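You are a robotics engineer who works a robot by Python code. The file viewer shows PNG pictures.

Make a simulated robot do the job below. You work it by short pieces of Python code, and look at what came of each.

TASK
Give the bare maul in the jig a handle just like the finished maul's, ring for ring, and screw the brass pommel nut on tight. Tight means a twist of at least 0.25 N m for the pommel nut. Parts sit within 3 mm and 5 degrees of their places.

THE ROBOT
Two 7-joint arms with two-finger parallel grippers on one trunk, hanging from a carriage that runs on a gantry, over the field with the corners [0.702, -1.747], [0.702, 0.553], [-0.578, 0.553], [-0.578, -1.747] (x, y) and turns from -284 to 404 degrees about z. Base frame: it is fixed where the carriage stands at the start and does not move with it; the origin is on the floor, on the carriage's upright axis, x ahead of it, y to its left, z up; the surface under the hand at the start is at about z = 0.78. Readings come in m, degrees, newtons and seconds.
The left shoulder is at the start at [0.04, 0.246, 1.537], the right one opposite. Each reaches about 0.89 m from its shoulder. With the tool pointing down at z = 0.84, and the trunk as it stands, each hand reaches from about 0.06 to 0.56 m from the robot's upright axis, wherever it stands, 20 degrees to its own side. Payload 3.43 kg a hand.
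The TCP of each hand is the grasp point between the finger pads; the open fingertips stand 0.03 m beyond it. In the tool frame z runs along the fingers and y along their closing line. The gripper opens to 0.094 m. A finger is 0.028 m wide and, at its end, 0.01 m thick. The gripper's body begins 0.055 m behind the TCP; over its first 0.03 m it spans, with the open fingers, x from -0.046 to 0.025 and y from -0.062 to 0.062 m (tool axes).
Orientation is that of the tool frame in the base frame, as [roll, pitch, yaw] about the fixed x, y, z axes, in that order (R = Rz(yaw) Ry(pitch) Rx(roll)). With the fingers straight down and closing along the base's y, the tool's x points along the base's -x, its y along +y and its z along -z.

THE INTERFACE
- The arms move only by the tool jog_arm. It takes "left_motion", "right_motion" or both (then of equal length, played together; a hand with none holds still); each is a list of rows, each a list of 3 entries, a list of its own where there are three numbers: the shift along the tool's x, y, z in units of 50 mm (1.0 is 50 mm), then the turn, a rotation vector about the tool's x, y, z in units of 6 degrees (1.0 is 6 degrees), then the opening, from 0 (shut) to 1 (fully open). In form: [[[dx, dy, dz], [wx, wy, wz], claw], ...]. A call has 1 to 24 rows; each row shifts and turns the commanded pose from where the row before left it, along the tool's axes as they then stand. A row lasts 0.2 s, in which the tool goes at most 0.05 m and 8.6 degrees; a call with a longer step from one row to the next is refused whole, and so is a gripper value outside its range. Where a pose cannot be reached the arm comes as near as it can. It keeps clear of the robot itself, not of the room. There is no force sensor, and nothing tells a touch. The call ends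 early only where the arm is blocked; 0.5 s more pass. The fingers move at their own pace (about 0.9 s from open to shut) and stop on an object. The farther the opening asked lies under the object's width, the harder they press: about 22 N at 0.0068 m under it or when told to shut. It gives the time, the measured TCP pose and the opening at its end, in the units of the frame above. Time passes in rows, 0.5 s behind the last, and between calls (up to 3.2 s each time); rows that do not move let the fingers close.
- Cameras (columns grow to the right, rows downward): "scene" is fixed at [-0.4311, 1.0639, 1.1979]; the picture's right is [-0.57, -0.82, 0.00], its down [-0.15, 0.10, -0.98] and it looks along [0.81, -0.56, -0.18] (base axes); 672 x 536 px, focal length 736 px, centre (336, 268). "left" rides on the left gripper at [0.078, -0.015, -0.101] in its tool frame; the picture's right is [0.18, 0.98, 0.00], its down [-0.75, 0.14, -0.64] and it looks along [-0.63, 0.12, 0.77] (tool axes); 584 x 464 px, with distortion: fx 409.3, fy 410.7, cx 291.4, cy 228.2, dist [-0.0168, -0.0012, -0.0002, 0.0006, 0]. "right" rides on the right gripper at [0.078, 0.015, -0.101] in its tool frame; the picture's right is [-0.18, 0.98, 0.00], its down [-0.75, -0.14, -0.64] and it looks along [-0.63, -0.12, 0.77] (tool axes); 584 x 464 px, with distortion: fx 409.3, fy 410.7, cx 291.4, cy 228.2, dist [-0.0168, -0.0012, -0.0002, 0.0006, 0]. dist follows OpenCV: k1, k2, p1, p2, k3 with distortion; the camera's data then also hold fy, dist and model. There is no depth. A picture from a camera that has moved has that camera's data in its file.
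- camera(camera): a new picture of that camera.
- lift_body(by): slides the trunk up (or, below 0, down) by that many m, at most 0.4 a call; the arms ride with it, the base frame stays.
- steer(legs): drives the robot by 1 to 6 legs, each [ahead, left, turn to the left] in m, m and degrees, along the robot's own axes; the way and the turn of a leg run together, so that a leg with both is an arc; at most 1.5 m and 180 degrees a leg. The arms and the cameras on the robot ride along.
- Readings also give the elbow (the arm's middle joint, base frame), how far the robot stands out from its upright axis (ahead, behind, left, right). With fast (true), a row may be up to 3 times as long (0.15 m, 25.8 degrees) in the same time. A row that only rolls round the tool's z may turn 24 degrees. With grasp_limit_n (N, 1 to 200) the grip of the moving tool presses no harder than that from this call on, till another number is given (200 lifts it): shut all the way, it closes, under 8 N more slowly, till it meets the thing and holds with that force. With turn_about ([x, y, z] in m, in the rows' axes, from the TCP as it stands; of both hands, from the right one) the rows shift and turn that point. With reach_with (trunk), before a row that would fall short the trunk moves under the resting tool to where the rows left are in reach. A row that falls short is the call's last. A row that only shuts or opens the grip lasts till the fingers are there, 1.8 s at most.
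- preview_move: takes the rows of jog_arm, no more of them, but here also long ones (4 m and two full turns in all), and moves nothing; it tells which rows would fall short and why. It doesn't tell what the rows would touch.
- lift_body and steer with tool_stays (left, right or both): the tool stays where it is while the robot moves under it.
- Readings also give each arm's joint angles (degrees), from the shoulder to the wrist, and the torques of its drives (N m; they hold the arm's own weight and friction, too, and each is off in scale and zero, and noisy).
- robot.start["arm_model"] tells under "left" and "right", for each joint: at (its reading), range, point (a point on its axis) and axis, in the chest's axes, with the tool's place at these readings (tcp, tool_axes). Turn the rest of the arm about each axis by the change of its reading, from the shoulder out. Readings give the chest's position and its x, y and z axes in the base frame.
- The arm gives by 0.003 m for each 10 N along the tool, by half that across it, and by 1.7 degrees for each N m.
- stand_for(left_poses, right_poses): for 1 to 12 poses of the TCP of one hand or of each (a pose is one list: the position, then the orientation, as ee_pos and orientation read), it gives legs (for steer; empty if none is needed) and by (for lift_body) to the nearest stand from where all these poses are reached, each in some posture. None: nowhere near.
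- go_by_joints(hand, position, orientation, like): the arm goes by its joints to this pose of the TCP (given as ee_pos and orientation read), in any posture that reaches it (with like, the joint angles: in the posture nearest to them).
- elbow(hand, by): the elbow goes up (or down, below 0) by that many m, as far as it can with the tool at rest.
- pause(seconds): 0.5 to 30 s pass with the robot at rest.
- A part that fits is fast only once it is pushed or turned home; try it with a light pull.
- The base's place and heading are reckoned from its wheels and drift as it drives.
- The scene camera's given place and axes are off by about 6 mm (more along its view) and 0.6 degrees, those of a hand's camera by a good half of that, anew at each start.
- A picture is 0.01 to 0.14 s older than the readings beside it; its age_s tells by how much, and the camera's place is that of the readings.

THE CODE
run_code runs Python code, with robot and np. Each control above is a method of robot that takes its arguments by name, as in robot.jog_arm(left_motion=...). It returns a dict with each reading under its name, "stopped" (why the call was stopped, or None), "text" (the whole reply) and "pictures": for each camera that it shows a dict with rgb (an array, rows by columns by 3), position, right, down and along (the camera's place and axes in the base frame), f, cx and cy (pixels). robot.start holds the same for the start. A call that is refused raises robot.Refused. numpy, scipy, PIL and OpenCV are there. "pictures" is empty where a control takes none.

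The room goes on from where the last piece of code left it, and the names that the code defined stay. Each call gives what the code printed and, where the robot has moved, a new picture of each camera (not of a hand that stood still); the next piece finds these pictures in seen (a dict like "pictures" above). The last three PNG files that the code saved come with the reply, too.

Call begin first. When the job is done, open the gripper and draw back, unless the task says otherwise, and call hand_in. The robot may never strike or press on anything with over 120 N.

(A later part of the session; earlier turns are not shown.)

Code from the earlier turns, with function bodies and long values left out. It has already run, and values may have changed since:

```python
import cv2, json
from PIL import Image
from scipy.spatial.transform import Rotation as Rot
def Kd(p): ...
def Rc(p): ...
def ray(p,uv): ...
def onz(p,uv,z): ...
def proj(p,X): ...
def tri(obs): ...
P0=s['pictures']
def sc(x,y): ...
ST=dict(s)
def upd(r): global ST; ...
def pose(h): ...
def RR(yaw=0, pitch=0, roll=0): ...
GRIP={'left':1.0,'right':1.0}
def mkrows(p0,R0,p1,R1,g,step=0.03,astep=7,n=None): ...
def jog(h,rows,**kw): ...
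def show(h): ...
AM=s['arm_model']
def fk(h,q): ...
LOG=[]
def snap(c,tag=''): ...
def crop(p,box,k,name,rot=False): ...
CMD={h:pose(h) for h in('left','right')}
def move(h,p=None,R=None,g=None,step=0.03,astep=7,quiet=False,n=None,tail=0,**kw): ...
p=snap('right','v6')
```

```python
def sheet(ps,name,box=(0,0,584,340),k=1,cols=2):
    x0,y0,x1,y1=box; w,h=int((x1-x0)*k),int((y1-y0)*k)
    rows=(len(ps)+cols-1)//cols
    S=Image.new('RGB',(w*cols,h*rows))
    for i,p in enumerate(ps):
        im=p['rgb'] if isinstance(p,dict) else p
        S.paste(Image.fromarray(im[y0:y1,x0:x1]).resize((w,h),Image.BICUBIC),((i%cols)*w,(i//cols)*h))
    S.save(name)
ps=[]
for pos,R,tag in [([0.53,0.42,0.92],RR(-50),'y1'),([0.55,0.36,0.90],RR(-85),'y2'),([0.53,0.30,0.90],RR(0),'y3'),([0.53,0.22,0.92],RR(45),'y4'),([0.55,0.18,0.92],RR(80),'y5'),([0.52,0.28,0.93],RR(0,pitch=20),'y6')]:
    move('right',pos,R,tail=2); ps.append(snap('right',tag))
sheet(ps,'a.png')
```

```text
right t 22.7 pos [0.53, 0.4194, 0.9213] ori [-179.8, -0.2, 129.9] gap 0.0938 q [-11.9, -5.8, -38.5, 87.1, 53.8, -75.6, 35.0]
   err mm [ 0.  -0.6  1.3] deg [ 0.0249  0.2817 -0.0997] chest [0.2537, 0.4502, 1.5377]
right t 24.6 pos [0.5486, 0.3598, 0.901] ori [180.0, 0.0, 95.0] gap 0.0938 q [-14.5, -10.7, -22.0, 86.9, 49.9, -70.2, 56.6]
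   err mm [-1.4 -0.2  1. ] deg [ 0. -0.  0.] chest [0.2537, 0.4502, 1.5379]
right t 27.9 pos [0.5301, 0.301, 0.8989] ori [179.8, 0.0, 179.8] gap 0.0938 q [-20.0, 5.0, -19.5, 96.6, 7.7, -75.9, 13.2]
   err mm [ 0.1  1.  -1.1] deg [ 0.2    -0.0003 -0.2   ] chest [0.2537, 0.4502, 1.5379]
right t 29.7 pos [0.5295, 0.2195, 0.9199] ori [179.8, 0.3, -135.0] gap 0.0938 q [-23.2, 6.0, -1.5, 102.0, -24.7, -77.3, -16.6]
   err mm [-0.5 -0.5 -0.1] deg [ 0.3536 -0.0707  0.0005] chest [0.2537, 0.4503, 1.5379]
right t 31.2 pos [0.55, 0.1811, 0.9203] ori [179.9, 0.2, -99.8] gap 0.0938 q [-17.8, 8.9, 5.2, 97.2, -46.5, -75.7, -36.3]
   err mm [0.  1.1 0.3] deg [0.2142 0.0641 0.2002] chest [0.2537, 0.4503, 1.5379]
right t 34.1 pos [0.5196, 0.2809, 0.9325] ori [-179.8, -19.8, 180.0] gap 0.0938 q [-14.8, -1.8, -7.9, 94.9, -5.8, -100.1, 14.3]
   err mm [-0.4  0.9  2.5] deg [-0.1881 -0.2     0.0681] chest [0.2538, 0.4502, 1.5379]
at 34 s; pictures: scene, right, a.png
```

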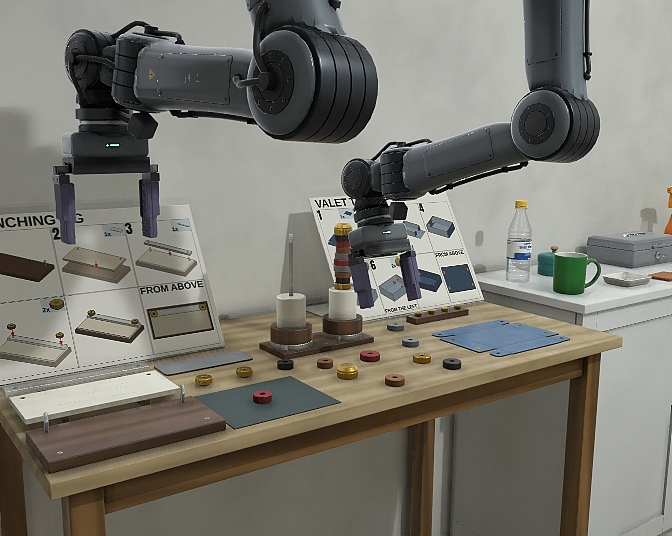

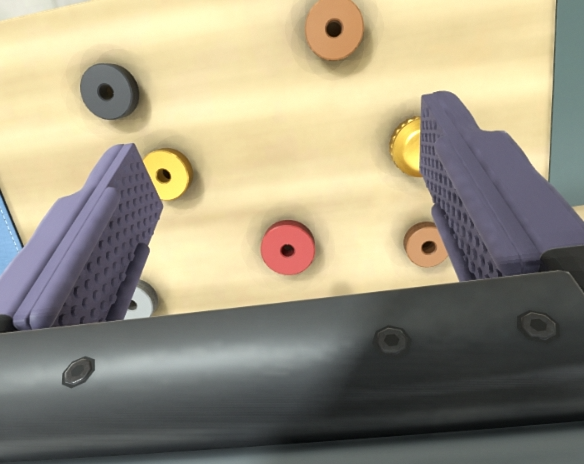

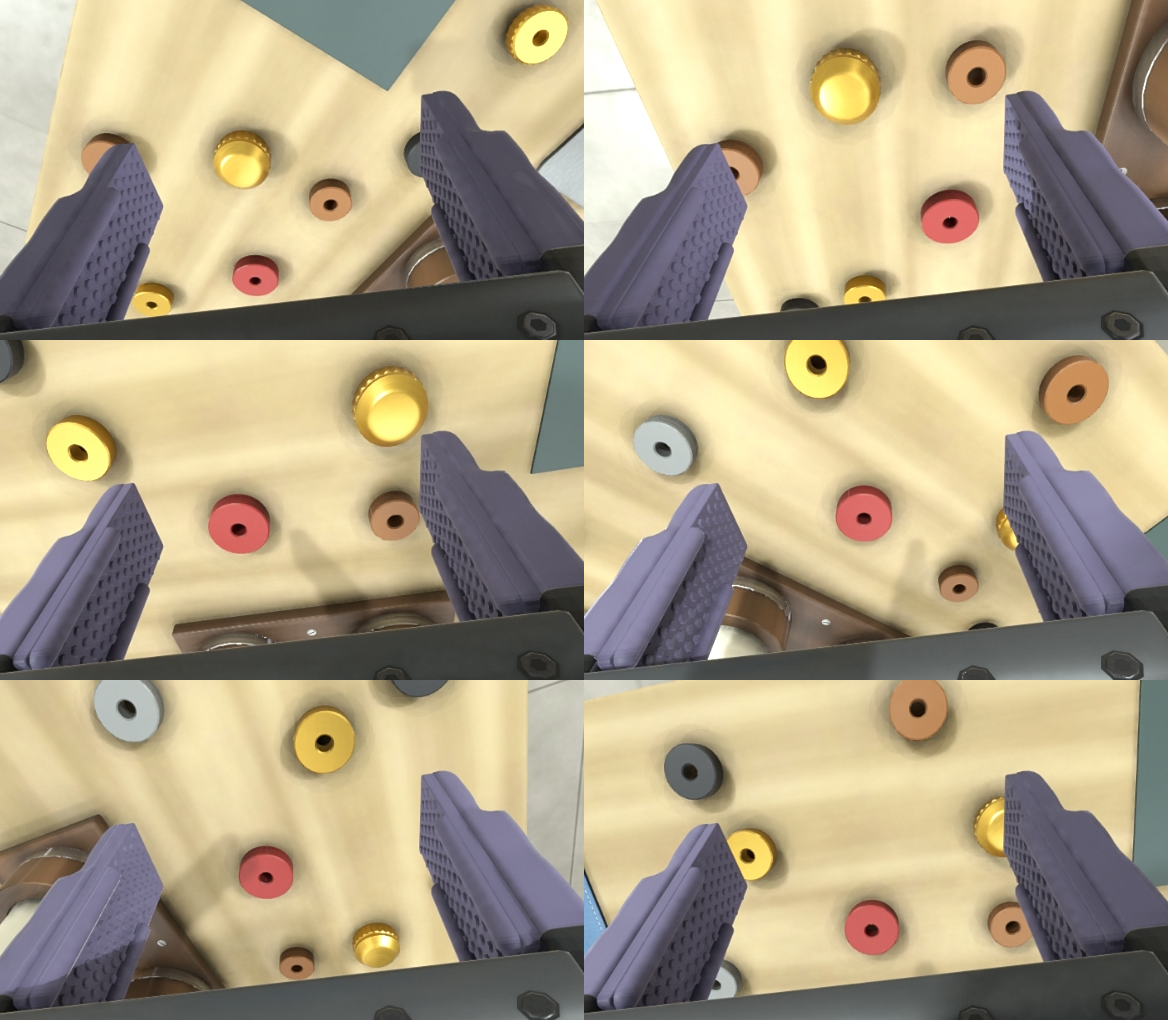

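```python
from scipy.optimize import least_squares
from scipy import ndimage as ndi
for p in LOG: print(p['i'],p['tag'],end='; ')
print()
pv=[p for p in LOG if p['tag']=='v1'][0]
tag={p['tag']:p for p in LOG}
X0={'blackA':onz(tag['v1'],(104,53),0.792),'brass':onz(tag['v1'],(161.5,120),0.792),'redA':onz(tag['v1'],(266,173),0.792),'brownB':onz(tag['v1'],(374,168),0.792),
    'brownA':onz(tag['v5'],(253.5,101),0.792),'grayB':onz(tag['v3'],(326,106),0.792),'grayA':onz(tag['v3'],(279,241),0.792),'blackB':onz(tag['v6'],(260.5,231),0.792),'redB':onz(tag['v6'],(408,47),0.792),'nut1':onz(tag['v6'],(363,218),0.792)}
# mask of the open gripper
polyL=np.array([(0,305),(28,245),(57,196),(80,186),(108,145),(135,140),(167,205),(152,250),(128,320),(0,340)])
polyR=np.array([(417,92),(445,87),(458,97),(482,127),(510,128),(545,180),(584,220),(584,290),(460,290),(428,210),(416,172)])
body=np.array([(0,327),(570,266),(584,266),(584,464),(0,464)])
GM=np.zeros((464,584),np.uint8); cv2.fillPoly(GM,[polyL],1);cv2.fillPoly(GM,[polyR],1);cv2.fillPoly(GM,[body],1)
def hole(p,uv,rpx,search=10):
    g=p['rgb'].astype(float).max(2); g=ndi.gaussian_filter(g,0.5)
    u,v=uv; R=int(search+2*rpx+2)
    gs=ndi.gaussian_filter(g,rpx*0.6)-ndi.gaussian_filter(g,rpx*1.5)
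    yy,xx=np.mgrid[0:464,0:584]
    m=(xx-u)**2+(yy-v)**2<search**2
    if not m.any(): return None
    i=np.argmin(np.where(m,gs,1e9)); c=np.array([i%584,i//584],float)
    for it in range(3):
        an=np.linspace(0,2*np.pi,48,endpoint=False); rr=np.arange(0.3*rpx,1.7*rpx,0.1)
        prof=ndi.map_coordinates(g,[c[1]+np.outer(np.sin(an),rr),c[0]+np.outer(np.cos(an),rr)],order=1,mode='nearest')
        d=np.gradient(prof,axis=1); d=ndi.gaussian_filter1d(d,4,axis=1); k=d.argmax(1)
        pts=c+np.c_[np.cos(an),np.sin(an)]*rr[k][:,None]
        e=cv2.fitEllipse(pts.astype(np.float32)); c=np.array(e[0])
    return c,e[1]
OBS=[]
for p in LOG:
    if p['cam']!='right' or p['tag'].startswith('side'): continue
    for k,X in X0.items():
        uv=proj(p,X); z=(X-p['position'])@p['along']
        if z<0 or not(10<uv[0]<574 and 10<uv[1]<330): continue
        rpx=0.0042*409/z
        h=hole(p,uv,rpx)
        if h is None: continue
        c=h[0]
        if GM[int(c[1])-8:int(c[1])+9,int(c[0])-8:int(c[0])+9].any(): continue
        OBS.append((p,k,c)); print(p['tag'],k,c,c-uv,np.round(np.array(h[1])*z/409*1000,1))
```

```text
0 top0; 1 side1; 2 side2; 3 v1; 4 v2; 5 v3; 6 v4; 7 v5; 8 v6; 9 y1; 10 y2; 11 y3; 12 y4; 13 y5; 14 y6; 
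top0 grayB [107.3009  43.6164] [-3.2637 -3.2761] [ 8.2 10.5]
top0 blackB [389.0128  11.6718] [ 2.0693 -2.0467] [ 9.6 11.8]
v1 blackA [103.704   53.2831] [-0.2888  0.2687] [ 8.6 11.3]
v1 brass [161.1531 120.0208] [-0.3479  0.0009] [ 8.2 10.4]
v1 redA [265.4428 172.8444] [-0.5674 -0.1796] [7.5 9.3]
v1 brownB [373.6875 167.4588] [-0.3285 -0.5675] [7.9 9.7]
v2 blackA [306.767   12.7778] [3.3178 0.4913] [10.2 10.9]
v2 brass [348.7862  92.7288] [ 3.0807 -0.2778] [ 8.5 10.6]
v2 brownB [567.3225 148.9216] [ 3.6241 -1.9921] [ 6.5 11.2]
v2 grayB [298.3699 204.303 ] [-1.0432  0.899 ] [7.1 9.5]
v3 redA [529.368   28.0683] [ 6.7354 -2.6211] [ 7.8 11.5]
v3 grayB [326.0642 106.5374] [0.0292 0.5432] [8.7 9.4]
v3 grayA [278.7796 240.7015] [-0.2463 -0.2998] [6.5 9.6]
v4 blackA [196.3986  51.5596] [-0.7699  0.7743] [ 9.4 10.9]
v4 brass [253.9038 130.9655] [-0.6314  0.1181] [ 8.5 10.1]
v4 redA [365.9001 191.3809] [-0.8859 -0.4198] [7.1 9.9]
v4 grayB [219.3161 239.5558] [-4.0449  0.7794] [6.4 9.2]
v5 blackA [ 45.5798 154.8012] [-3.5359  0.0923] [ 7. 11.]
v5 redA [232.0435 264.9068] [-3.261  -0.6447] [6.  9.3]
v5 brownB [349.0056 259.9708] [-3.208  -1.1978] [6.9 9.5]
v5 brownA [253.2244 101.2558] [-0.2118  0.2599] [8.6 9.7]
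v6 brownA [16.2281 28.0184] [-1.7484 -3.5999] [ 7.6 11.1]
v6 blackB [260.4662 230.4786] [-0.0377 -0.5045] [ 6.5 10. ]
v6 redB [407.6239  47.8558] [-0.359   0.8442] [ 8.5 10.6]
v6 nut1 [362.5402 217.8439] [-0.4621 -0.1505] [5.8 7.9]
y1 redA [254.7866 280.2941] [-0.8339 -4.2808] [6.  9.1]
y1 brownB [330.0501 204.3454] [-1.6182 -6.543 ] [7.2 9.5]
y1 nut1 [540.3055  37.5495] [ 10.888  -11.9995] [ 7.1 10.2]
y2 redA [365.7179 222.0752] [ 2.007  -9.2118] [7.  9.5]
y2 brownB [392.2072  75.8996] [  1.2383 -15.9933] [ 8.7 10.3]
y3 brass [ 77.5536 112.5764] [-3.3274 -1.878 ] [ 8.1 11.3]
y3 redA [238.3488 189.2262] [-1.8302 -1.7548] [7.4 9.4]
y3 brownB [394.9216 181.3444] [-0.1554 -2.6609] [ 8.3 10.4]
y4 brass [232.2407  24.5084] [-7.0549  3.8156] [ 9.4 10.9]
y4 redA [279.5948 178.0901] [-5.31    1.9934] [7.5 9.4]
y4 brownB [374.5553 248.4372] [-4.0485  1.1923] [7.  9.5]
y4 brownA [491.621   53.2878] [-6.3828  7.4685] [ 7.8 10.6]
y4 grayB [ 78.4947 109.0322] [-11.386    0.9083] [ 7.3 10.6]
y5 brass [324.1427  62.8315] [-13.8839   0.9558] [ 9.2 10.4]
y5 redA [265.5262 197.1091] [-10.7885   0.768 ] [7.3 9.4]
y5 grayB [126.4345  28.9469] [-19.6898  -4.9257] [ 8.4 10.8]
y6 blackA [104.9242  91.3918] [-3.6521 -0.0268] [ 9.6 11.1]
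y6 redA [287.0654 250.0565] [-1.6207  0.0958] [8.4 9.5]
y6 brownB [428.4172 247.0333] [-0.3108 -1.4864] [ 8.6 10.1]
y6 brownA [333.3021  27.6171] [ 2.3926 -0.7006] [ 9.5 10.5]
at 34 s; pictures: none, as the robot has not moved
```

```python
def mount_nom(p):
    return p['R'].inv().apply(np.array(p['position'])-p['tcp']), p['R'].inv()*Rot.from_matrix(Rc(p))
for p in LOG[:15:3]:
    t,R=mount_nom(p); print(t,R.as_rotvec())
tn=np.mean([mount_nom(p)[0] for p in LOG if p['cam']=='right'],0); Rn=Rot.concatenate([mount_nom(p)[1] for p in LOG if p['cam']=='right']).mean()
MOUNT={'right':(tn,Rn)}
def cal(p,m=None,d=None):
    t,R=MOUNT[p['cam']] if m is None else m
    q=dict(p); Rt=p['R']; tcp=p['tcp']
    if d is not None: tcp=tcp+d[:3]; Rt=Rot.from_rotvec(d[3:])*Rt
    M=(Rt*R).as_matrix(); q['position']=tcp+Rt.apply(t); q['right'],q['down'],q['along']=M[:,0],M[:,1],M[:,2]
    return q
names=list(X0); views=sorted({p['i'] for p,_,_ in OBS})
def unpack(x):
    m=(tn+x[:3],Rn*Rot.from_rotvec(x[3:6])); X={k:x[6+3*i:9+3*i] for i,k in enumerate(names)}
    D={v:x[6+3*len(names)+6*j:][:6] for j,v in enumerate(views)}
    return m,X,D
def res(x,sp,sr):
    m,X,D=unpack(x); C={v:cal(LOG[v],m,D[v]) for v in views}
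    r=[(proj(C[p['i']],X[k])-c)/0.3 for p,k,c in OBS]
    r+=[x[:3]/0.004,x[3:6]/0.01]+[D[v]/np.array([sp]*3+[sr]*3) for v in views]
    zs=np.array([X[k][2] for k in names if k not in('nut1','redB')]); r+=[(zs-zs.mean())/0.001,[(X['redB'][2]-zs.mean()-0.001)/0.001]]
    return np.concatenate(r)
x0=np.r_[np.zeros(6),np.concatenate([X0[k] for k in names]),np.zeros(6*len(views))]
for sp,sr in[(1e-5,1e-5),(0.0005,0.001)]:
    sol=least_squares(res,x0,args=(sp,sr),x_scale=0.001,loss='soft_l1',f_scale=2)
    m,X,D=unpack(sol.x); e=sol.fun[:2*len(OBS)]*0.3
    print('rms',e.std(),'max',abs(e).max(),'mount',sol.x[:3]*1000,np.degrees(sol.x[3:6]))
    for k in names: print(' ',k,X[k])
for v in views: print(LOG[v]['tag'],D[v][:3]*1000,np.degrees(D[v][3:]))
```

```text
[ 0.077   0.0132 -0.0994] [-0.5023 -0.6092  1.676 ]
[ 0.076   0.015  -0.1011] [-0.5064 -0.61    1.6785]
[ 0.0766  0.0127 -0.0996] [-0.5039 -0.6066  1.678 ]
[ 0.0776  0.0145 -0.0993] [-0.5082 -0.6053  1.6736]
[ 0.0763  0.0144 -0.1007] [-0.5049 -0.6094  1.6757]
rms 0.8995358423692131 max 3.378882124717819 mount [-8.7544  3.0411  2.9727] [ 0.2009  0.283  -0.4952]
  blackA [0.4743 0.1677 0.7928]
  brass [0.5298 0.1895 0.7926]
  redA [0.5925 0.2608 0.7933]
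  brownB [0.6027 0.3537 0.7935]
  brownA [0.464  0.3093 0.7927]
  grayB [0.6195 0.139  0.7937]
  grayA [0.7291 0.0868 0.7933]
  blackB [0.637  0.4157 0.7944]
  redB [0.5151 0.5318 0.7943]
  nut1 [0.6379 0.4962 0.7947]
rms 0.10308394272035572 max 0.38695261618028104 mount [-8.2078  3.8975  2.1794] [ 0.1181  0.1392 -0.5358]
  blackA [0.4739 0.168  0.7941]
  brass [0.5297 0.1897 0.794 ]
  redA [0.5924 0.2608 0.7939]
  brownB [0.6032 0.3536 0.794 ]
  brownA [0.4632 0.3093 0.7938]
  grayB [0.6196 0.1389 0.7941]
  grayA [0.7283 0.0863 0.794 ]
  blackB [0.6373 0.4151 0.7942]
  redB [0.5144 0.532  0.795 ]
  nut1 [0.6389 0.4974 0.7937]
top0 [ 0.1287 -0.3558 -0.0921] [-0.0303 -0.0088  0.0166]
v1 [ 0.6304  0.7054 -0.1355] [ 0.028  -0.0228  0.0261]
v2 [0.5124 0.1662 0.0969] [ 0.0276 -0.0235 -0.0449]
v3 [-0.2483 -0.4239 -0.5257] [-0.019   0.0126 -0.0167]
v4 [-0.2803  0.3262 -0.2436] [0.0065 0.0123 0.01  ]
v5 [-0.7886 -0.2178 -0.0512] [-0.0055  0.0187 -0.0071]
v6 [-0.4891  0.0571  0.2234] [-0.0037  0.0146 -0.0054]
y1 [ 0.2472  0.872  -0.4241] [ 0.0302 -0.0009  0.0192]
y2 [ 0.1713 -0.3508  0.1166] [-0.0067 -0.0058 -0.0037]
y3 [-0.0522 -1.1392  0.9579] [-0.0415 -0.0014  0.0126]
y4 [0.2198 0.9035 0.5909] [ 0.0143 -0.0138  0.0404]
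y5 [ 0.045  -0.0288  0.1631] [ 0.0022 -0.0035  0.0115]
y6 [-0.1662 -0.4179 -0.4657] [-0.0091  0.0083 -0.0634]
at 34 s; pictures: none, as the robot has not moved
```

```python
def tcp_from_pic(p):
    R=Rot.from_matrix(Rc(p))*Rn.inv(); return np.array(p['position'])-R.apply(tn),R
for p in LOG:
    p['tcp0'],p['R0']=p['tcp'],p['R']
    a,R=tcp_from_pic(p); f=fk('right',p['q'])
    print(p['tag'],(a-p['tcp'])*1000,np.degrees((R*p['R'].inv()).as_rotvec()),'fk',(f[0]+[0.2537,0.4502,1.5379]-p['tcp'])*1000)
for p in LOG: p['tcp'],p['R']=tcp_from_pic(p)
for sp,sr in[(1e-5,1e-5),(0.0005,0.001)]:
    sol=least_squares(res,x0,args=(sp,sr),x_scale=0.001,loss='soft_l1',f_scale=2)
    m,X,D=unpack(sol.x); e=sol.fun[:2*len(OBS)]*0.3
    print('rms',e.std(),'max',abs(e).max(),'mount',sol.x[:3]*1000,np.degrees(sol.x[3:6]))
    for k in names: print(' ',k,X[k])
for v in views: print(LOG[v]['tag'],D[v][:3]*1000,np.degrees(D[v][3:]))
```

```text
top0 [ 0.2642 -0.738  -0.8346] [-0.151   0.0871 -0.0005] fk [ 0.0969 -4.005   1.6691]
side1 [-0.8333 -0.2637 -1.7167] [-0.0998 -0.089  -0.1757] fk [-0.1665 -4.8496  0.9827]
side2 [-1.6533 -0.5143 -0.5682] [ 0.0496 -0.123  -0.0355] fk [-0.8939 -4.6386  1.0607]
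v1 [1.5229 1.1705 1.0411] [ 0.0069 -0.0867 -0.1218] fk [-0.0962 -3.1252  1.6333]
v2 [ 0.9214  0.2194 -0.2471] [ 0.097   0.0509 -0.0509] fk [-1.2103 -3.434   1.9424]
v3 [ 0.1278 -1.0273 -0.736 ] [ 0.1904 -0.0559 -0.0773] fk [-1.6608 -4.3279  1.5493]
v4 [ 0.6316 -0.9883 -0.7712] [ 0.0302  0.1183 -0.0475] fk [-1.7243 -2.45    1.5143]
v5 [-0.7238 -1.1471 -0.4421] [0.0015 0.0019 0.0197] fk [-0.6998 -3.8513  2.6584]
v6 [-0.2972  0.1511 -0.0766] [0.0642 0.1076 0.0667] fk [ 0.3165 -3.5981  2.2054]
y1 [ 0.9553  0.9642 -0.9169] [ 0.0661 -0.1021  0.2338] fk [ 0.0472 -2.9468  1.4178]
y2 [ 2.6378 -0.9081  0.3417] [ 0.1232 -0.0316  0.0247] fk [ 0.7497 -4.453   2.4447]
y3 [ 0.0615 -1.1964  1.934 ] [-0.0742 -0.0369  0.0777] fk [-0.4549 -3.8856  3.7342]
y4 [0.3166 1.2647 0.5111] [-0.0451 -0.0655  0.0269] fk [-0.8969 -2.6654  2.6131]
y5 [-0.8911 -1.4177  0.6386] [ 0.0258 -0.0954 -0.0191] fk [-1.2648 -4.0446  2.0338]
y6 [ 0.0714 -0.8844 -0.6328] [ 0.0164 -0.0239 -0.0264] fk [-0.427  -4.1004  1.4587]
rms 0.7026959327612969 max 1.8559046616259138 mount [-7.4758  2.7362  1.9486] [-0.0968  0.2038 -0.5282]
  blackA [0.4746 0.1667 0.7948]
  brass [0.5302 0.1887 0.7955]
  redA [0.5934 0.2598 0.7945]
  brownB [0.6043 0.353  0.7943]
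  brownA [0.4638 0.3081 0.794 ]
  grayB [0.6201 0.1378 0.795 ]
  grayA [0.7295 0.0851 0.7945]
  blackB [0.6382 0.4139 0.7936]
  redB [0.5144 0.5312 0.7955]
  nut1 [0.6376 0.4971 0.796 ]
rms 0.09914425840075346 max 0.4480821461899893 mount [-7.579   2.3514  1.6773] [-0.0728  0.2862 -0.4953]
  blackA [0.4748 0.1669 0.7945]
  brass [0.5305 0.1886 0.7949]
  redA [0.5934 0.2598 0.7947]
  brownB [0.6041 0.3528 0.7949]
  brownA [0.4639 0.3082 0.7943]
  grayB [0.6207 0.1377 0.7945]
  grayA [0.7295 0.085  0.7946]
  blackB [0.6383 0.4141 0.7943]
  redB [0.5146 0.531  0.7956]
  nut1 [0.6384 0.4967 0.7957]
top0 [0.3126 0.3078 0.0568] [ 0.0228 -0.0233  0.0133]
v1 [-0.6692 -0.1695 -0.7654] [-0.0206  0.0539  0.031 ]
v2 [ 0.2247 -0.4114  0.002 ] [-0.0025 -0.0099 -0.0394]
v3 [ 0.0311 -0.1253 -0.262 ] [-0.008   0.0008 -0.0103]
v4 [-0.037   1.0225  0.1954] [ 0.0241 -0.0107  0.0142]
v5 [0.1418 0.7603 0.2523] [ 0.0159 -0.0134  0.016 ]
v6 [-0.0175 -0.2586  0.3525] [-0.0204  0.0023  0.0121]
y1 [ 0.2051 -0.3545  0.1289] [-0.0081 -0.0083 -0.0223]
y2 [-0.4799 -0.2439 -0.0432] [-0.0013  0.0106 -0.0151]
y3 [ 0.0977  0.1803 -0.2859] [ 0.0018 -0.0005  0.0077]
y4 [-0.2913 -0.7538  0.1256] [-0.0198 -0.0008  0.0177]
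y5 [ 0.4329  0.0006 -0.0854] [-0.0061 -0.0093  0.0006]
y6 [-0.0617  0.3181  0.1876] [ 0.0108  0.0006 -0.0281]
at 34 s; pictures: none, as the robot has not moved
```

```python
for p in LOG:
    a,R=tcp_from_pic(p); p['tcp']=(a+p['tcp0'])/2; p['R']=Rot.concatenate([R,p['R0']]).mean()
for sp,sr in[(1e-5,1e-5),(0.0004,0.001)]:
    sol=least_squares(res,x0,args=(sp,sr),x_scale=0.001,loss='soft_l1',f_scale=2)
    m,X,D=unpack(sol.x); e=sol.fun[:2*len(OBS)]*0.3
    print('rms',e.std(),'max',abs(e).max(),'mount',sol.x[:3]*1000,np.degrees(sol.x[3:6]))
for k in names: print(' ',k,X[k])
MOUNT['right']=m; XR={k:v.copy() for k,v in X.items()}
def rect(p,c,z,half=0.025,res=0.0001):
    n=int(2*half/res); g=(np.arange(n)-n/2+0.5)*res
    xx,yy=np.meshgrid(g,g)
    W=np.c_[c[0]-yy.ravel(),c[1]-xx.ravel(),np.full(n*n,z)]
    uv=proj(p,W).astype(np.float32).reshape(n,n,2)
    return cv2.remap(p['rgb'],uv[...,0],uv[...,1],cv2.INTER_CUBIC)
def radial(p,c,an,rr,R=None):
    E=np.eye(3) if R is None else R
    W=np.array(c)+ (np.cos(an)[:,None,None]*E[:,0]+np.sin(an)[:,None,None]*E[:,1])*rr[None,:,None]
    uv=proj(p,W.reshape(-1,3)).reshape(len(an),len(rr),2)
    return np.stack([ndi.map_coordinates(p['rgb'][...,i].astype(float),[uv[...,1],uv[...,0]],order=1,mode='nearest') for i in range(3)],-1),uv
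dia={}
for p,k,c in OBS:
    q=cal(p,m,D[p['i']]); C=onz(q,c,XR[k][2]); v=C-q['position']; a0=np.arctan2(v[1],v[0])
    an=a0+np.radians(np.arange(-70,71,5)); rr=np.arange(0.010,0.022,0.00005)
    pr,uv=radial(q,C,an,rr)
    if uv.min()<1 or GM[np.clip(uv[...,1],0,463).astype(int),np.clip(uv[...,0],0,583).astype(int)].any(): continue
    d=np.linalg.norm(ndi.gaussian_filter1d(pr,8,axis=1,order=1),axis=2); r=rr[d.argmax(1)]
    dia.setdefault(k,[]).append(2000*np.median(r))
for k,v in dia.items(): print(k,np.round(v,1))
```

```text
rms 0.4361174105050531 max 1.168890663559921 mount [-8.3068  2.615   2.0908] [ 0.1078  0.2836 -0.5029]
rms 0.09245281593424468 max 0.3173696271005326 mount [-7.9344  3.1034  1.9589] [ 0.0278  0.2125 -0.5222]
  blackA [0.4744 0.1674 0.7943]
  brass [0.5302 0.1891 0.7944]
  redA [0.5929 0.2603 0.7943]
  brownB [0.6036 0.3532 0.7944]
  brownA [0.4636 0.3087 0.794 ]
  grayB [0.6202 0.1383 0.7943]
  grayA [0.729  0.0857 0.7943]
  blackB [0.6378 0.4146 0.7942]
  redB [0.5145 0.5314 0.7953]
  nut1 [0.6387 0.497  0.7946]
grayB [32.1 32.5 32.3 32.4 32.4]
blackA [32.3 33.4 32.7 32.1 32.1]
brass [32.  32.  32.  32.  32.2 32. ]
redA [36.9 36.8 36.5 36.5 36.5 36.6 37.  36.9 37. ]
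brownB [28.6 28.6 27.7 28.6 28. ]
grayA [36.5]
brownA [33.3 33.1]
blackB [28.4]
redB [28.5]
nut1 [25.7 25.6]
at 34 s; pictures: none, as the robot has not moved
```

```python
crop(tag['top0'],(300,120,400,260),8,'a.png')
def vplane(p,c,z0,z1,half=0.03,res=0.0002):
    # picture resampled on the upright plane through c that faces the camera
    v=np.array([c[0],c[1],0])-np.array([*p['position'][:2],0]); v/=np.linalg.norm(v); rgt=np.array([v[1],-v[0],0])
    ss=np.arange(-half,half+1e-9,res); zz=np.arange(z1,z0-1e-9,-res)
    S,Z=np.meshgrid(ss,zz)
    W=np.array([c[0],c[1],0])+S.ravel()[:,None]*rgt+Z.ravel()[:,None]*np.array([0,0,1.])
    uv=proj(p,W).astype(np.float32).reshape(*S.shape,2)
    return cv2.remap(p['rgb'],uv[...,0],uv[...,1],cv2.INTER_CUBIC),ss,zz,rgt
T=tri([(cal(tag['top0']),(351,233.5)),(cal(tag['side2']),(584-467/2-.25,340-206/2-.25))]);print(T)
B=tri([(cal(tag['top0']),(338.5,151)),(cal(tag['side2']),(584-516/2-.25,340-597/2-.25)),(cal(tag['side1']),(584-204/2-.25,340-563/2-.25))]);print(B)
im,ss,zz,rg=vplane(cal(tag['side1']),[B[0][0],B[0][1]-0.115],0.88,1.03,0.04)
im2,_,_,_=vplane(cal(tag['side2']),B[0],0.88,1.03,0.04)
Image.fromarray(np.hstack([im,im2])).save('b.png')
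```

```text
(array([0.7206, 0.3496, 1.0072]), [array([ 0.2683, -0.032 ]), array([-0.3233,  0.0323])])
(array([0.723 , 0.3513, 0.8881]), [array([ 0.6866, -1.0262]), array([1.0594, 0.2122]), array([-2.9894,  1.3767])])
at 34 s; pictures: a.png, b.png
```

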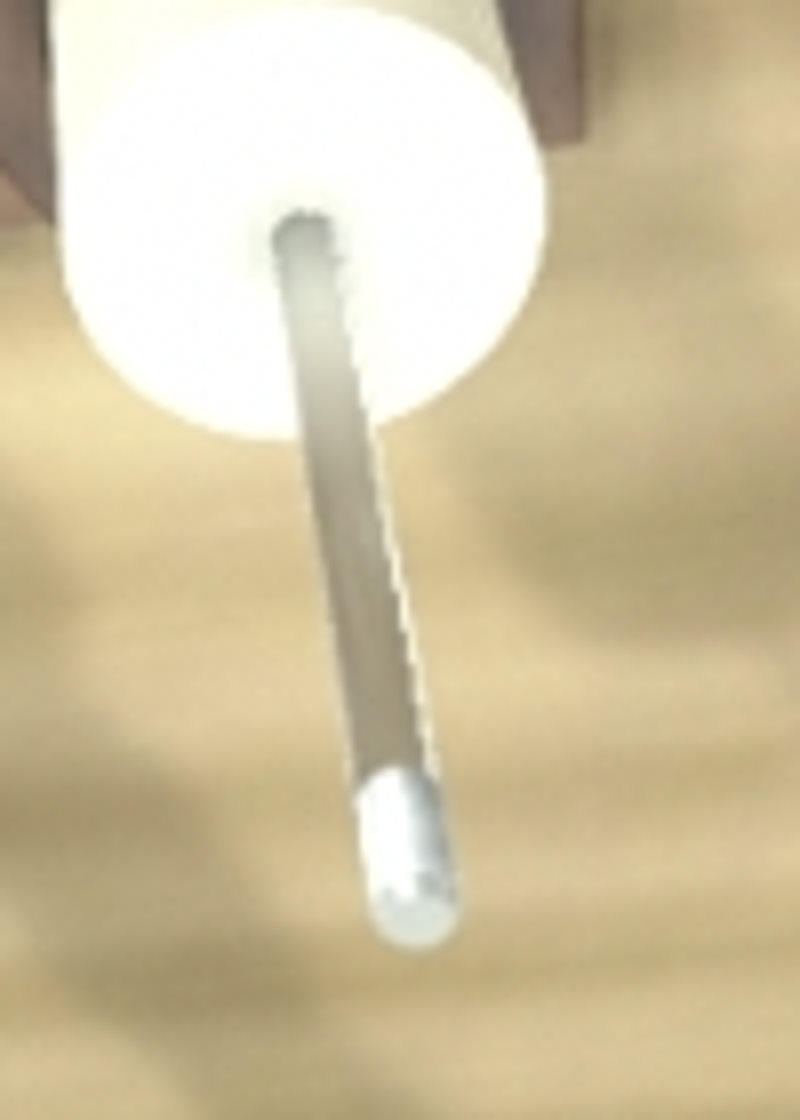

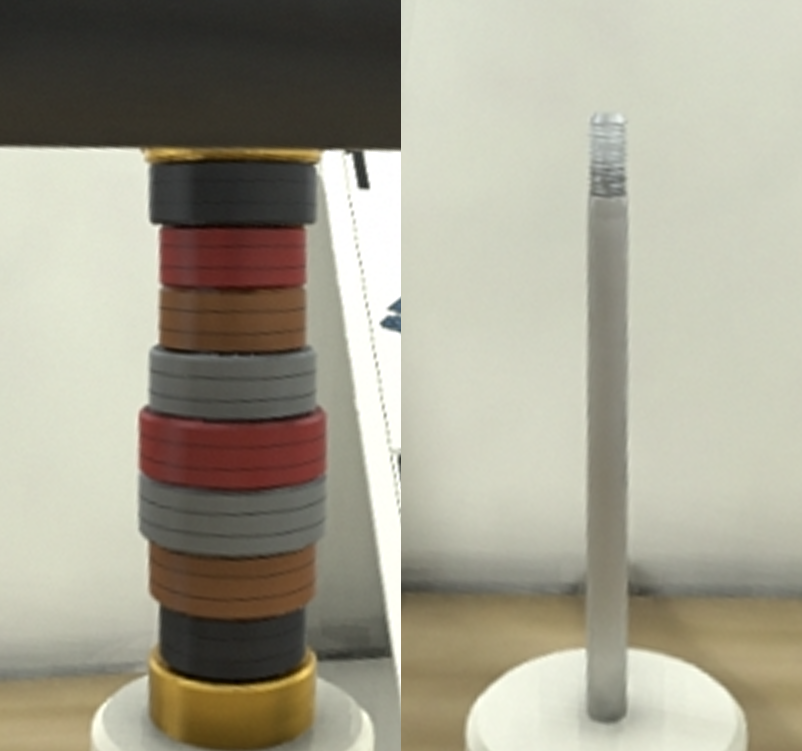

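```python
ROD=np.array([0.7215,0.350,1.007])
pr=cal(tag['y6'])
t,Rm=MOUNT['right']; print('cam in tool',t)
def toolcam(p):
    t,Rm=MOUNT[p['cam']]; q=dict(p); M=Rm.as_matrix(); q['position']=t; q['right'],q['down'],q['along']=M[:,0],M[:,1],M[:,2]; return q
q=toolcam(pr)
for uv,y in[((134,144),-0.0469),((163,206),-0.0469),((421.5,96),0.0469),((420,171),0.0469)]:
    r_=ray(q,uv)[0]; print(uv,t+r_*(y-t[1])/r_[1])
# sign positions
print('sign foot',onz(cal(tag['top0']),[(418,160),(414,270),(584,140)],0.782))
print('sign top',tri([(P0['scene'],(190,204)),(cal(tag['side2']),(584-285/2,340-130/2))]))
def prev(h,p,R):
    p0,R0=CMD[h]; rows=mkrows(p0,R0,np.array(p),R,GRIP[h],0.05,8)
    r=robot.preview_move(**{h+'_motion':rows[:24]}); print(len(rows),r['text'])
CMD['left']=pose('left')
prev('left',[0.68,0.52,1.025],RR(-80,pitch=-60))
```

```text
cam in tool [ 0.0695  0.0168 -0.0982]
(134, 144) [ 0.0139 -0.0469  0.0243]
(163, 206) [-0.0123 -0.0469  0.0243]
(421.5, 96) [0.0145 0.0469 0.023 ]
(420, 171) [-0.0122  0.0469  0.0225]
sign foot [[0.8131 0.449  0.782 ]
 [1.0076 0.4486 0.782 ]
 [0.8174 0.6439 0.782 ]]
sign top (array([0.9646, 0.4492, 1.0506]), [array([-0.1574,  0.8949]), array([-0.17  ,  1.7244])])
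13 left hand would fall short: row 3, 6, 7, 8, 9, 10, 11, 12, 13 (row 3: the arm would meet the robot's body; short by 0.019 m and 6.0 degrees; another posture of the arm reaches the last pose; with reach_with the robot looks for a place from which the rows are in reach)
at 34 s; pictures: scene
```

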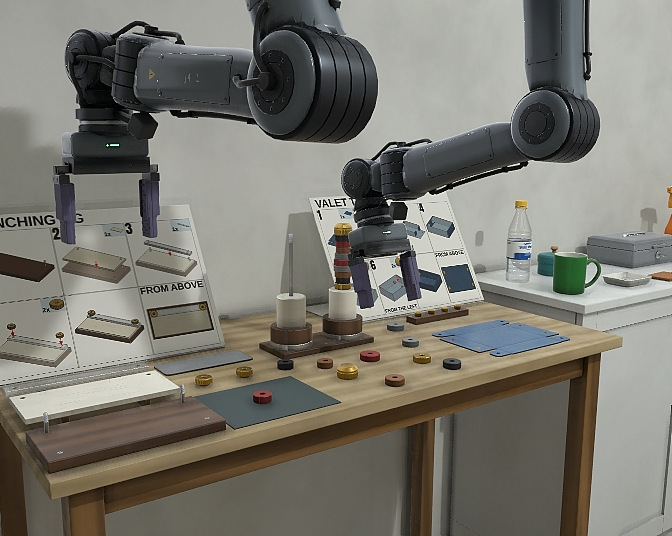

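```python
def prevpath(h,way):
    p0,R0=CMD[h]; rows=[]
    for p,R in way:
        rows+=mkrows(p0,R0,np.array(p),R,GRIP[h],0.08,14); p0,R0=np.array(p),R
    r=robot.preview_move(**{h+'_motion':rows[:24]}); print(len(rows),r['text'])
def ik(h,p,R,q0,chest=None):
    chest=np.array(ST['chest position']) if chest is None else chest
    lo,hi=np.array(AM[h]['range']).T
    def f(q):
        a,M,_=fk(h,q); return np.r_[(a+chest-p)*1000,np.degrees((Rot.from_matrix(M)*R.inv()).as_rotvec())*3,(q-q0)*0.01]
    so=least_squares(f,np.clip(q0,lo+1,hi-1),bounds=(lo,hi)); return so.x,np.abs(so.fun[:6]).max(),fk(h,so.x)[2][3]+chest
for yaw in(-80,-65):
  for q0 in([0,60,0,90,0,0,0],[20,30,30,70,0,-40,0],[0,10,0,70,60,-40,60]):
    print(yaw,ik('left',np.array([0.68,0.52,1.025]),RR(yaw,pitch=-60),np.array(q0,float)))
prevpath('left',[([0.62,0.70,1.03],RR(0)),([0.66,0.62,1.03],RR(-80,pitch=-20)),([0.68,0.52,1.025],RR(-80,pitch=-60))])
prevpath('left',[([0.62,0.70,1.03],RR(0,pitch=-50)),([0.68,0.52,1.025],RR(-80,pitch=-60))])
```

```text
-80 (array([ 14.4268,  31.292 , -38.3561,  82.2709, -50.6763,   4.7489,  11.4711]), np.float64(0.002524806335080035), array([0.3922, 0.8557, 1.2538]))
-80 (array([  6.6439,  14.6915, -10.0648,  77.1383, -71.2879, -12.5186,  -3.4493]), np.float64(0.0020207080850921776), array([0.3625, 0.777 , 1.2146]))
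-80 (array([ 22.2613,  37.8808, -55.0848,  84.4268, -38.3407,  10.9009,  20.3286]), np.float64(0.005469856262670724), array([0.4177, 0.8841, 1.2826]))
-65 (array([  3.8985,  31.0045, -33.8515,  91.3765, -36.835 ,  -3.6608,  16.5292]), np.float64(0.0015854269319496694), array([0.3401, 0.8559, 1.241 ]))
-65 (array([ -3.4212,  14.518 , -10.1332,  88.4907, -55.337 , -14.5322,   1.8894]), np.float64(0.0012491879582093616), array([0.3049, 0.776 , 1.2073]))
-65 (array([ 11.9298,  38.4977, -49.84  ,  92.5601, -25.3573,   0.3495,  25.3053]), np.float64(0.004123287348881646), array([0.3715, 0.8885, 1.2681]))
11 left hand would fall short: row 9, 10, 11 (row 9: the arm would meet the robot's body; short by 0.033 m and 14.0 degrees; another posture of the arm reaches the last pose; with reach_with the robot looks for a place from which the rows are in reach)
10 left hand would fall short: row 2, 3, 4, 5, 6, 7, 8, 9, 10 (row 2: the arm would meet the robot's body; short by 0.038 m and 12.0 degrees; another posture of the arm reaches the last pose; with reach_with the robot looks for a place from which the rows are in reach)
at 34 s; pictures: scene
```

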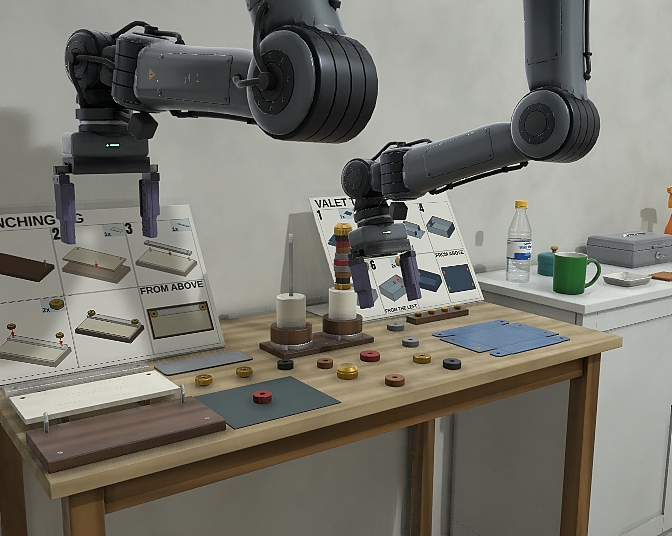

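```python
def gbj(h,p,R,like=None):
    kw={} if like is None else {'like':[float(a) for a in like]}
    r=upd(robot.go_by_joints(hand=h,position=[float(a) for a in p],orientation=[float(a) for a in R.as_euler('xyz',degrees=True)],**kw))
    CMD[h]=(np.array(p,float),R); show(h); print(ST[h+'_elbow']); return r
R=RR(-70,pitch=-60); p=np.array([0.64,0.60,1.08])
q,e,el=ik('left',p,R,np.array([10,40,-45,92,-30,0,22.])); print(q,e,el)
r=gbj('left',p,R,q)
prevpath('left',[([0.68,0.52,1.025],RR(-78,pitch=-60))])
```

```text
[  4.2527  53.3715 -39.8479 105.5237 -32.143    7.0066  28.3677] 0.00043764768653531405 [0.334  0.9563 1.322 ]
left t 37.2 pos [0.6402, 0.5995, 1.0808] ori [-179.6, 60.0, 110.1] gap 0.0938 q [4.7, 52.3, -39.2, 105.2, -33.7, 6.6, 28.1]
[0.3323, 0.9534, 1.3196]
2 every row is in reach
at 37 s; pictures: scene, left
```

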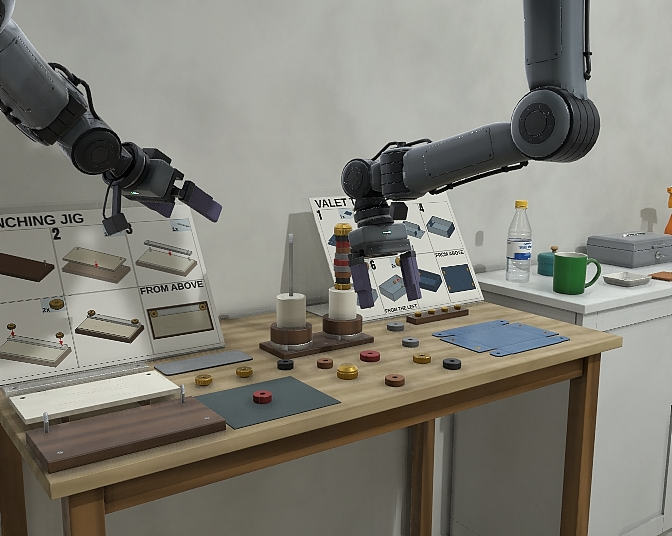

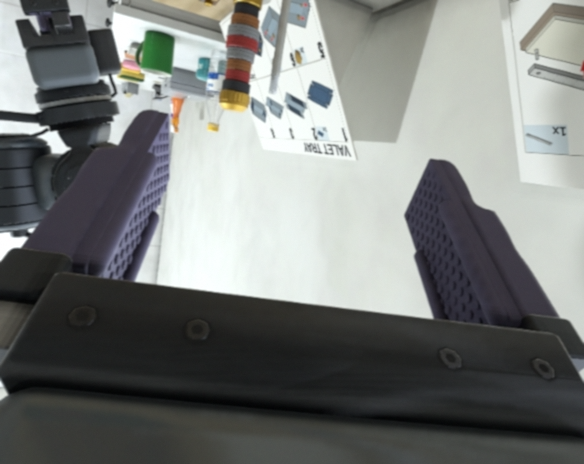

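```python
def snap(c,tag=''):
    r=upd(robot.camera(camera=c)); p=dict(r['pictures'][c])
    p['cam']=c;p['tag']=tag;LOG.append(p); p['i']=len(LOG)-1
    if c!='scene':
        p['tcp0'],p['R0']=pose(c); p['gap']=ST[c+'_finger_gap']; p['q']=ST[c+'_joint angles']
        if c=='right':
            a,R=tcp_from_pic(p); p['tcp']=(a+p['tcp0'])/2; p['R']=Rot.concatenate([R,p['R0']]).mean()
    return p
def grip(h,g,**kw):
    r=jog(h,[[[0,0,0],[0,0,0],float(g)]]*2,**kw); return ST[h+'_finger_gap']
b=XR['brass']
move('right',[b[0],b[1],0.87],RR(0),tail=2)
ps=[snap('right','f94')]
for g in(0.62,0.3,0.0):
    print(grip('right',g)); ps.append(snap('right','f'))
sheet(ps,'a.png',(100,40,460,260),2)
```

```text
right t 38.7 pos [0.5316, 0.1908, 0.8685] ori [179.9, 0.1, -179.7] gap 0.0938 q [-21.2, 2.4, 2.2, 91.5, -9.4, -70.0, 7.9]
   err mm [ 1.4295  1.6747 -1.5   ] deg [ 0.1003 -0.0997  0.3001] chest [0.2543, 0.4524, 1.5356]
0.0581
0.0277
0.0
at 42 s; pictures: scene, right, a.png
```

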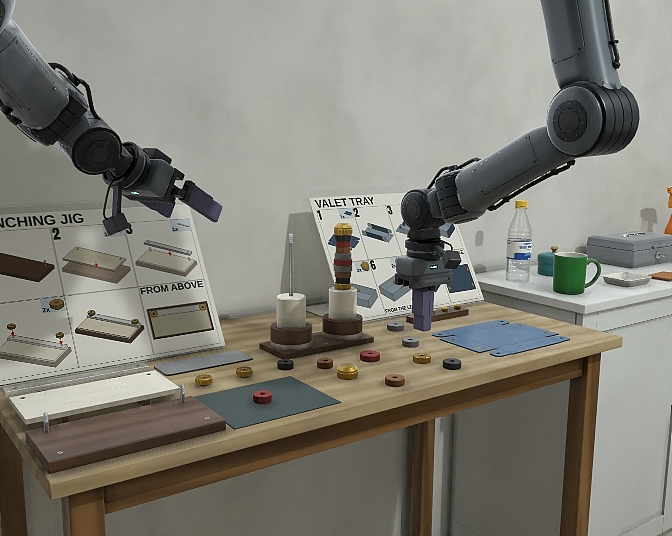

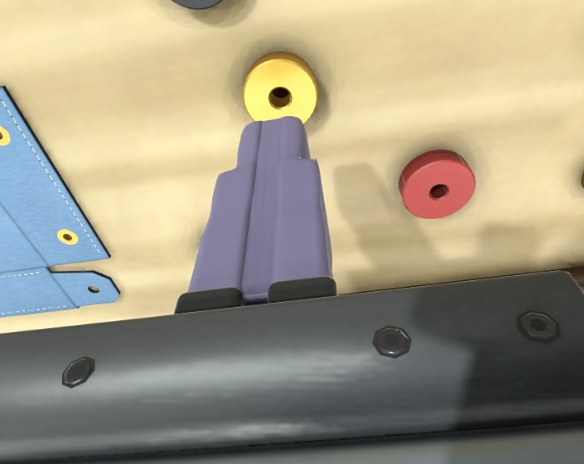

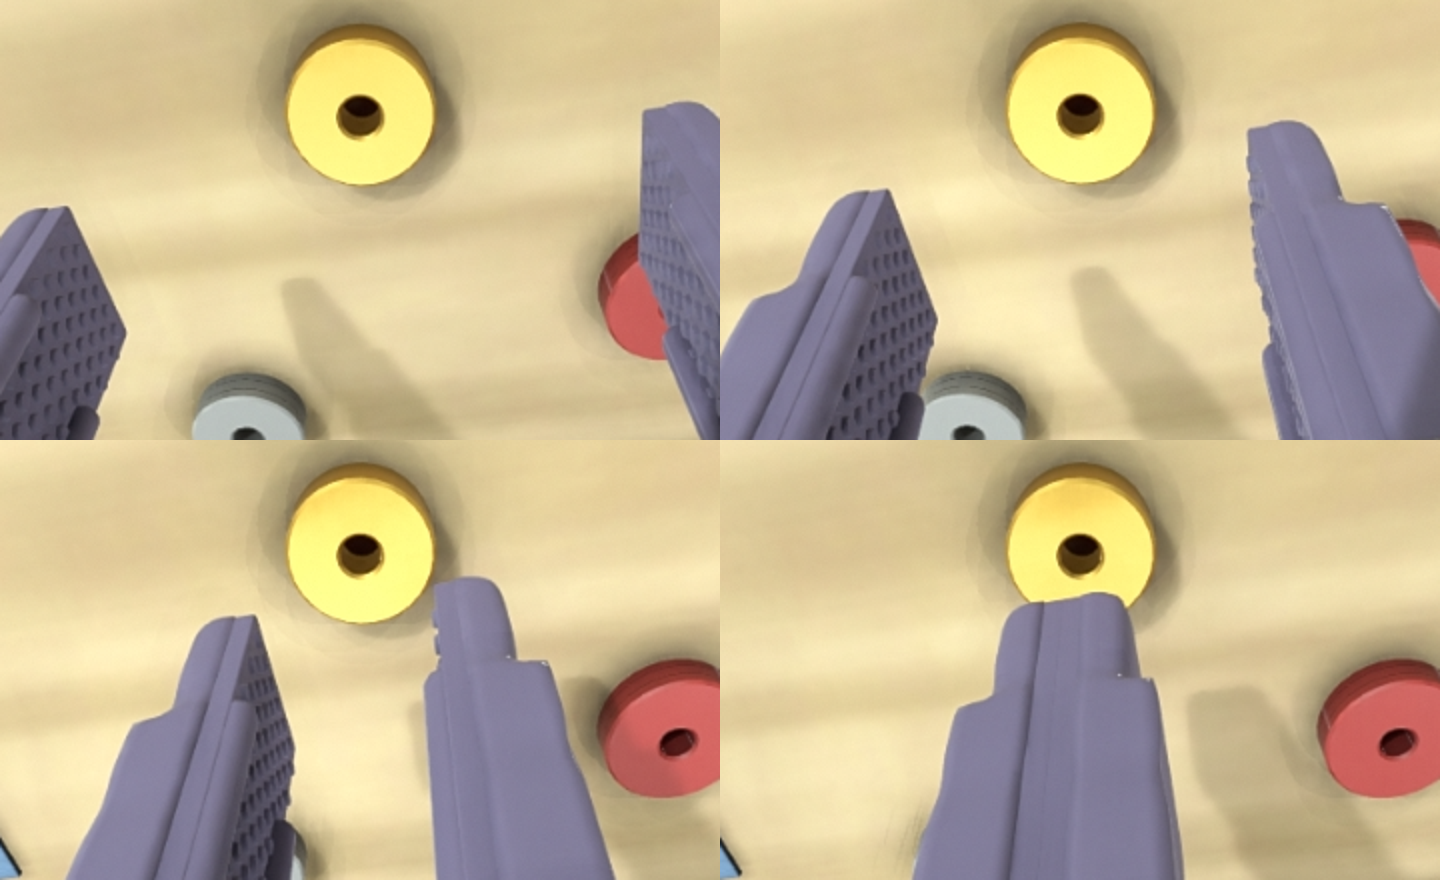

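```python
q=toolcam(ps[0])
def shifted(dy):
    a=dict(q); a['position']=q['position']-np.array([0,dy,0]); return a
print(tri([(shifted(-g/2),uv) for g,uv in[(0.0938,(133.3,143.3)),(0.0581,(183.8,134.8)),(0.0277,(227.3,127.8))]]))
print(tri([(shifted(-g/2),uv) for g,uv in[(0.0938,(163,206)),(0.0581,(208.5,199)),(0.0277,(247,194))]]))
print(tri([(shifted(g/2),uv) for g,uv in[(0.0938,(421.3,95.5)),(0.0581,(363.5,104.3)),(0.0277,(317,112))]]))
for p in ps: print(onz(cal(p),hole(p,(280,98),11.5)[0],0.7943),p['tcp'],p['tcp0'])
print(grip('right',0.62))
```

```text
(array([ 0.0132, -0.0011,  0.0263]), [array([0.1921, 0.1292]), array([-0.3012,  0.1366]), array([ 0.1223, -0.2741])])
(array([-0.014 , -0.0013,  0.0269]), [array([0.2468, 0.0043]), array([-0.4619,  0.384 ]), array([ 0.2227, -0.3943])])
(array([0.013 , 0.0009, 0.027 ]), [array([-0.2763, -0.4312]), array([0.5273, 0.1435]), array([-0.2367,  0.2756])])
[0.5302 0.1899 0.7943] [0.531  0.191  0.8688] [0.5316 0.1908 0.8685]
[0.5306 0.189  0.7943] [0.5311 0.1901 0.8702] [0.5312 0.1906 0.8705]
[0.5306 0.1889 0.7943] [0.5311 0.1901 0.8702] [0.5312 0.1906 0.8705]
[0.5306 0.1889 0.7943] [0.5311 0.1901 0.8702] [0.5312 0.1906 0.8705]
0.0577
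at 43 s; pictures: scene, right
```

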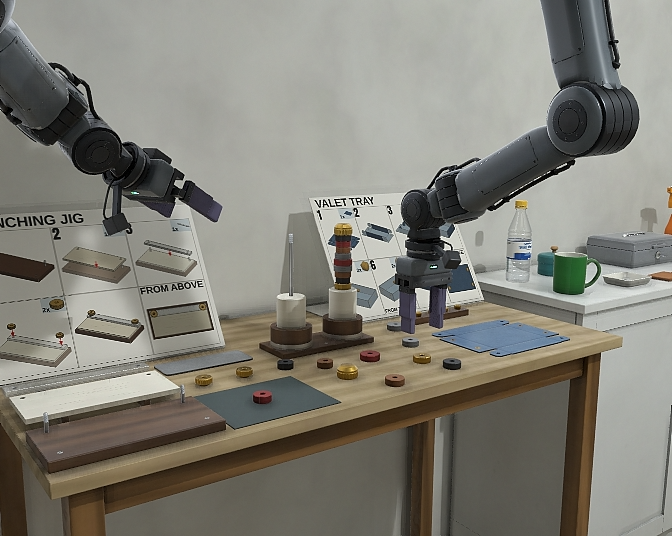

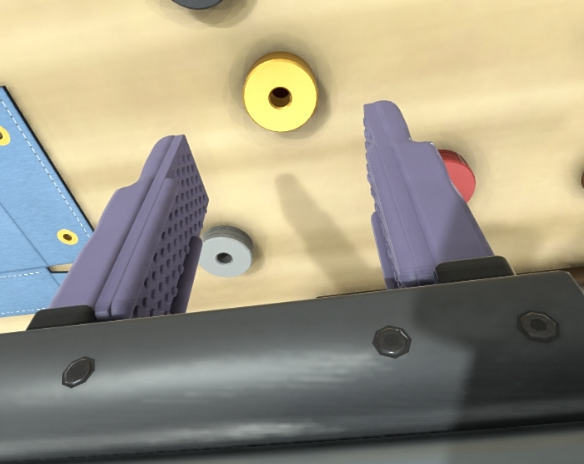

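```python
def in_tool(p,X): return p['R'].inv().apply(np.array(X)-p['tcp'])
def see_ring(p,X):
    q=cal(p); uv=proj(q,X); z=(X-q['position'])@q['along']
    c,ax=hole(p,uv,0.0046*409/z,search=12)
    return onz(q,c,X[2]),c,np.array(ax)*z/409*1000
b=np.array([0.5305,0.189,0.7943])
move('right',[b[0],b[1],0.83],tail=1,step=0.02)
move('right',[b[0],b[1],0.8135],tail=2,step=0.01)
p=snap('right','pre'); W,c,ax=see_ring(p,b); print(W,c,ax,in_tool(p,W))
crop(p,(130,40,450,260),3,'a.png')
```

```text
right t 44.4 pos [0.5308, 0.1901, 0.8298] ori [179.9, 0.1, -179.7] gap 0.0577 q [-18.2, 3.3, 0.7, 82.4, -7.9, -63.8, 7.8]
   err mm [ 0.3  1.1 -0.2] deg [ 0.1003 -0.0997  0.3001] chest [0.2545, 0.4524, 1.5356]
right t 45.3 pos [0.5293, 0.1892, 0.813] ori [179.9, 0.1, -179.7] gap 0.0577 q [-16.7, 3.5, 0.3, 78.1, -7.4, -61.0, 7.6]
   err mm [-1.2  0.2 -0.5] deg [ 0.1003 -0.0997  0.3001] chest [0.2544, 0.4524, 1.5356]
[0.5299 0.1892 0.7943] [279.1247 167.0873] [ 7.9692 10.5581] [0.0002 0.     0.0183]
at 45 s; pictures: scene, right, a.png
```

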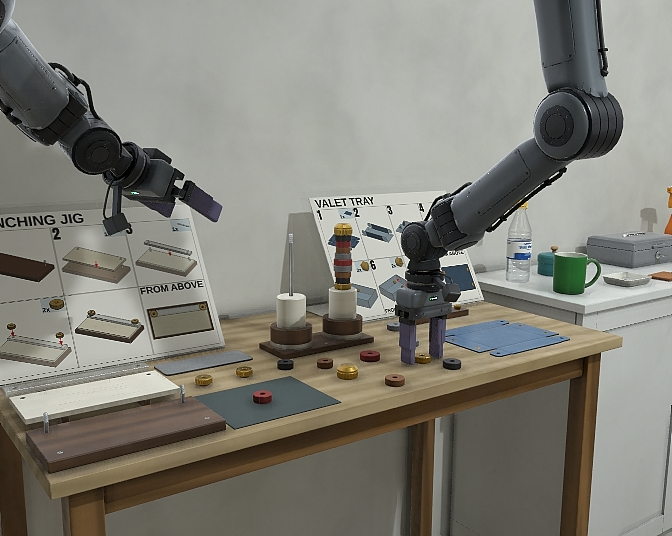

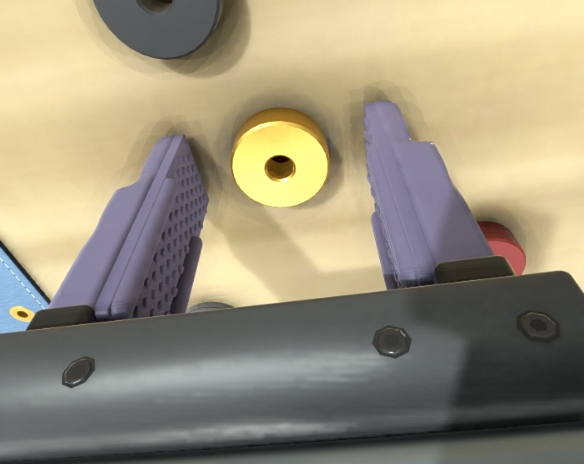

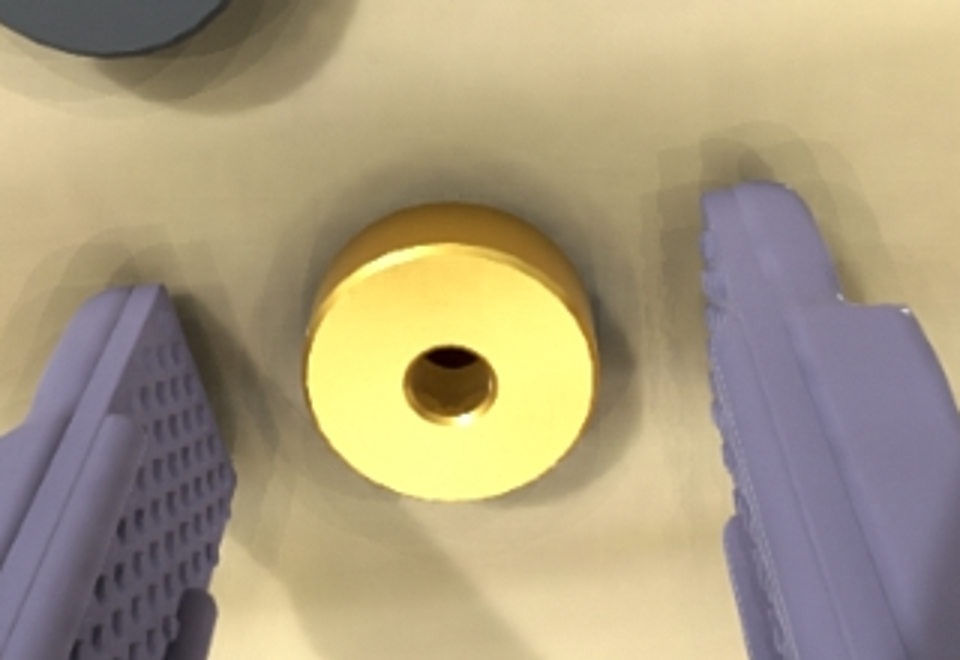

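```python
print(grip('right',0.0,grasp_limit_n=14))
p1=snap('right','closed')
move('right',[b[0],b[1],0.86],tail=1,step=0.015)
p2=snap('right','lifted')
sheet([p1,p2],'a.png',(180,80,380,240),4)
```

```text
0.0313
right t 48.3 pos [0.53, 0.1891, 0.8604] ori [179.9, 0.1, -179.7] gap 0.0313 q [-20.7, 2.7, 2.1, 89.6, -9.3, -68.6, 8.0]
   err mm [-0.5  0.1  0.4] deg [ 0.1003 -0.0997  0.3001] chest [0.2544, 0.4524, 1.5356]
at 48 s; pictures: scene, right, a.png
```

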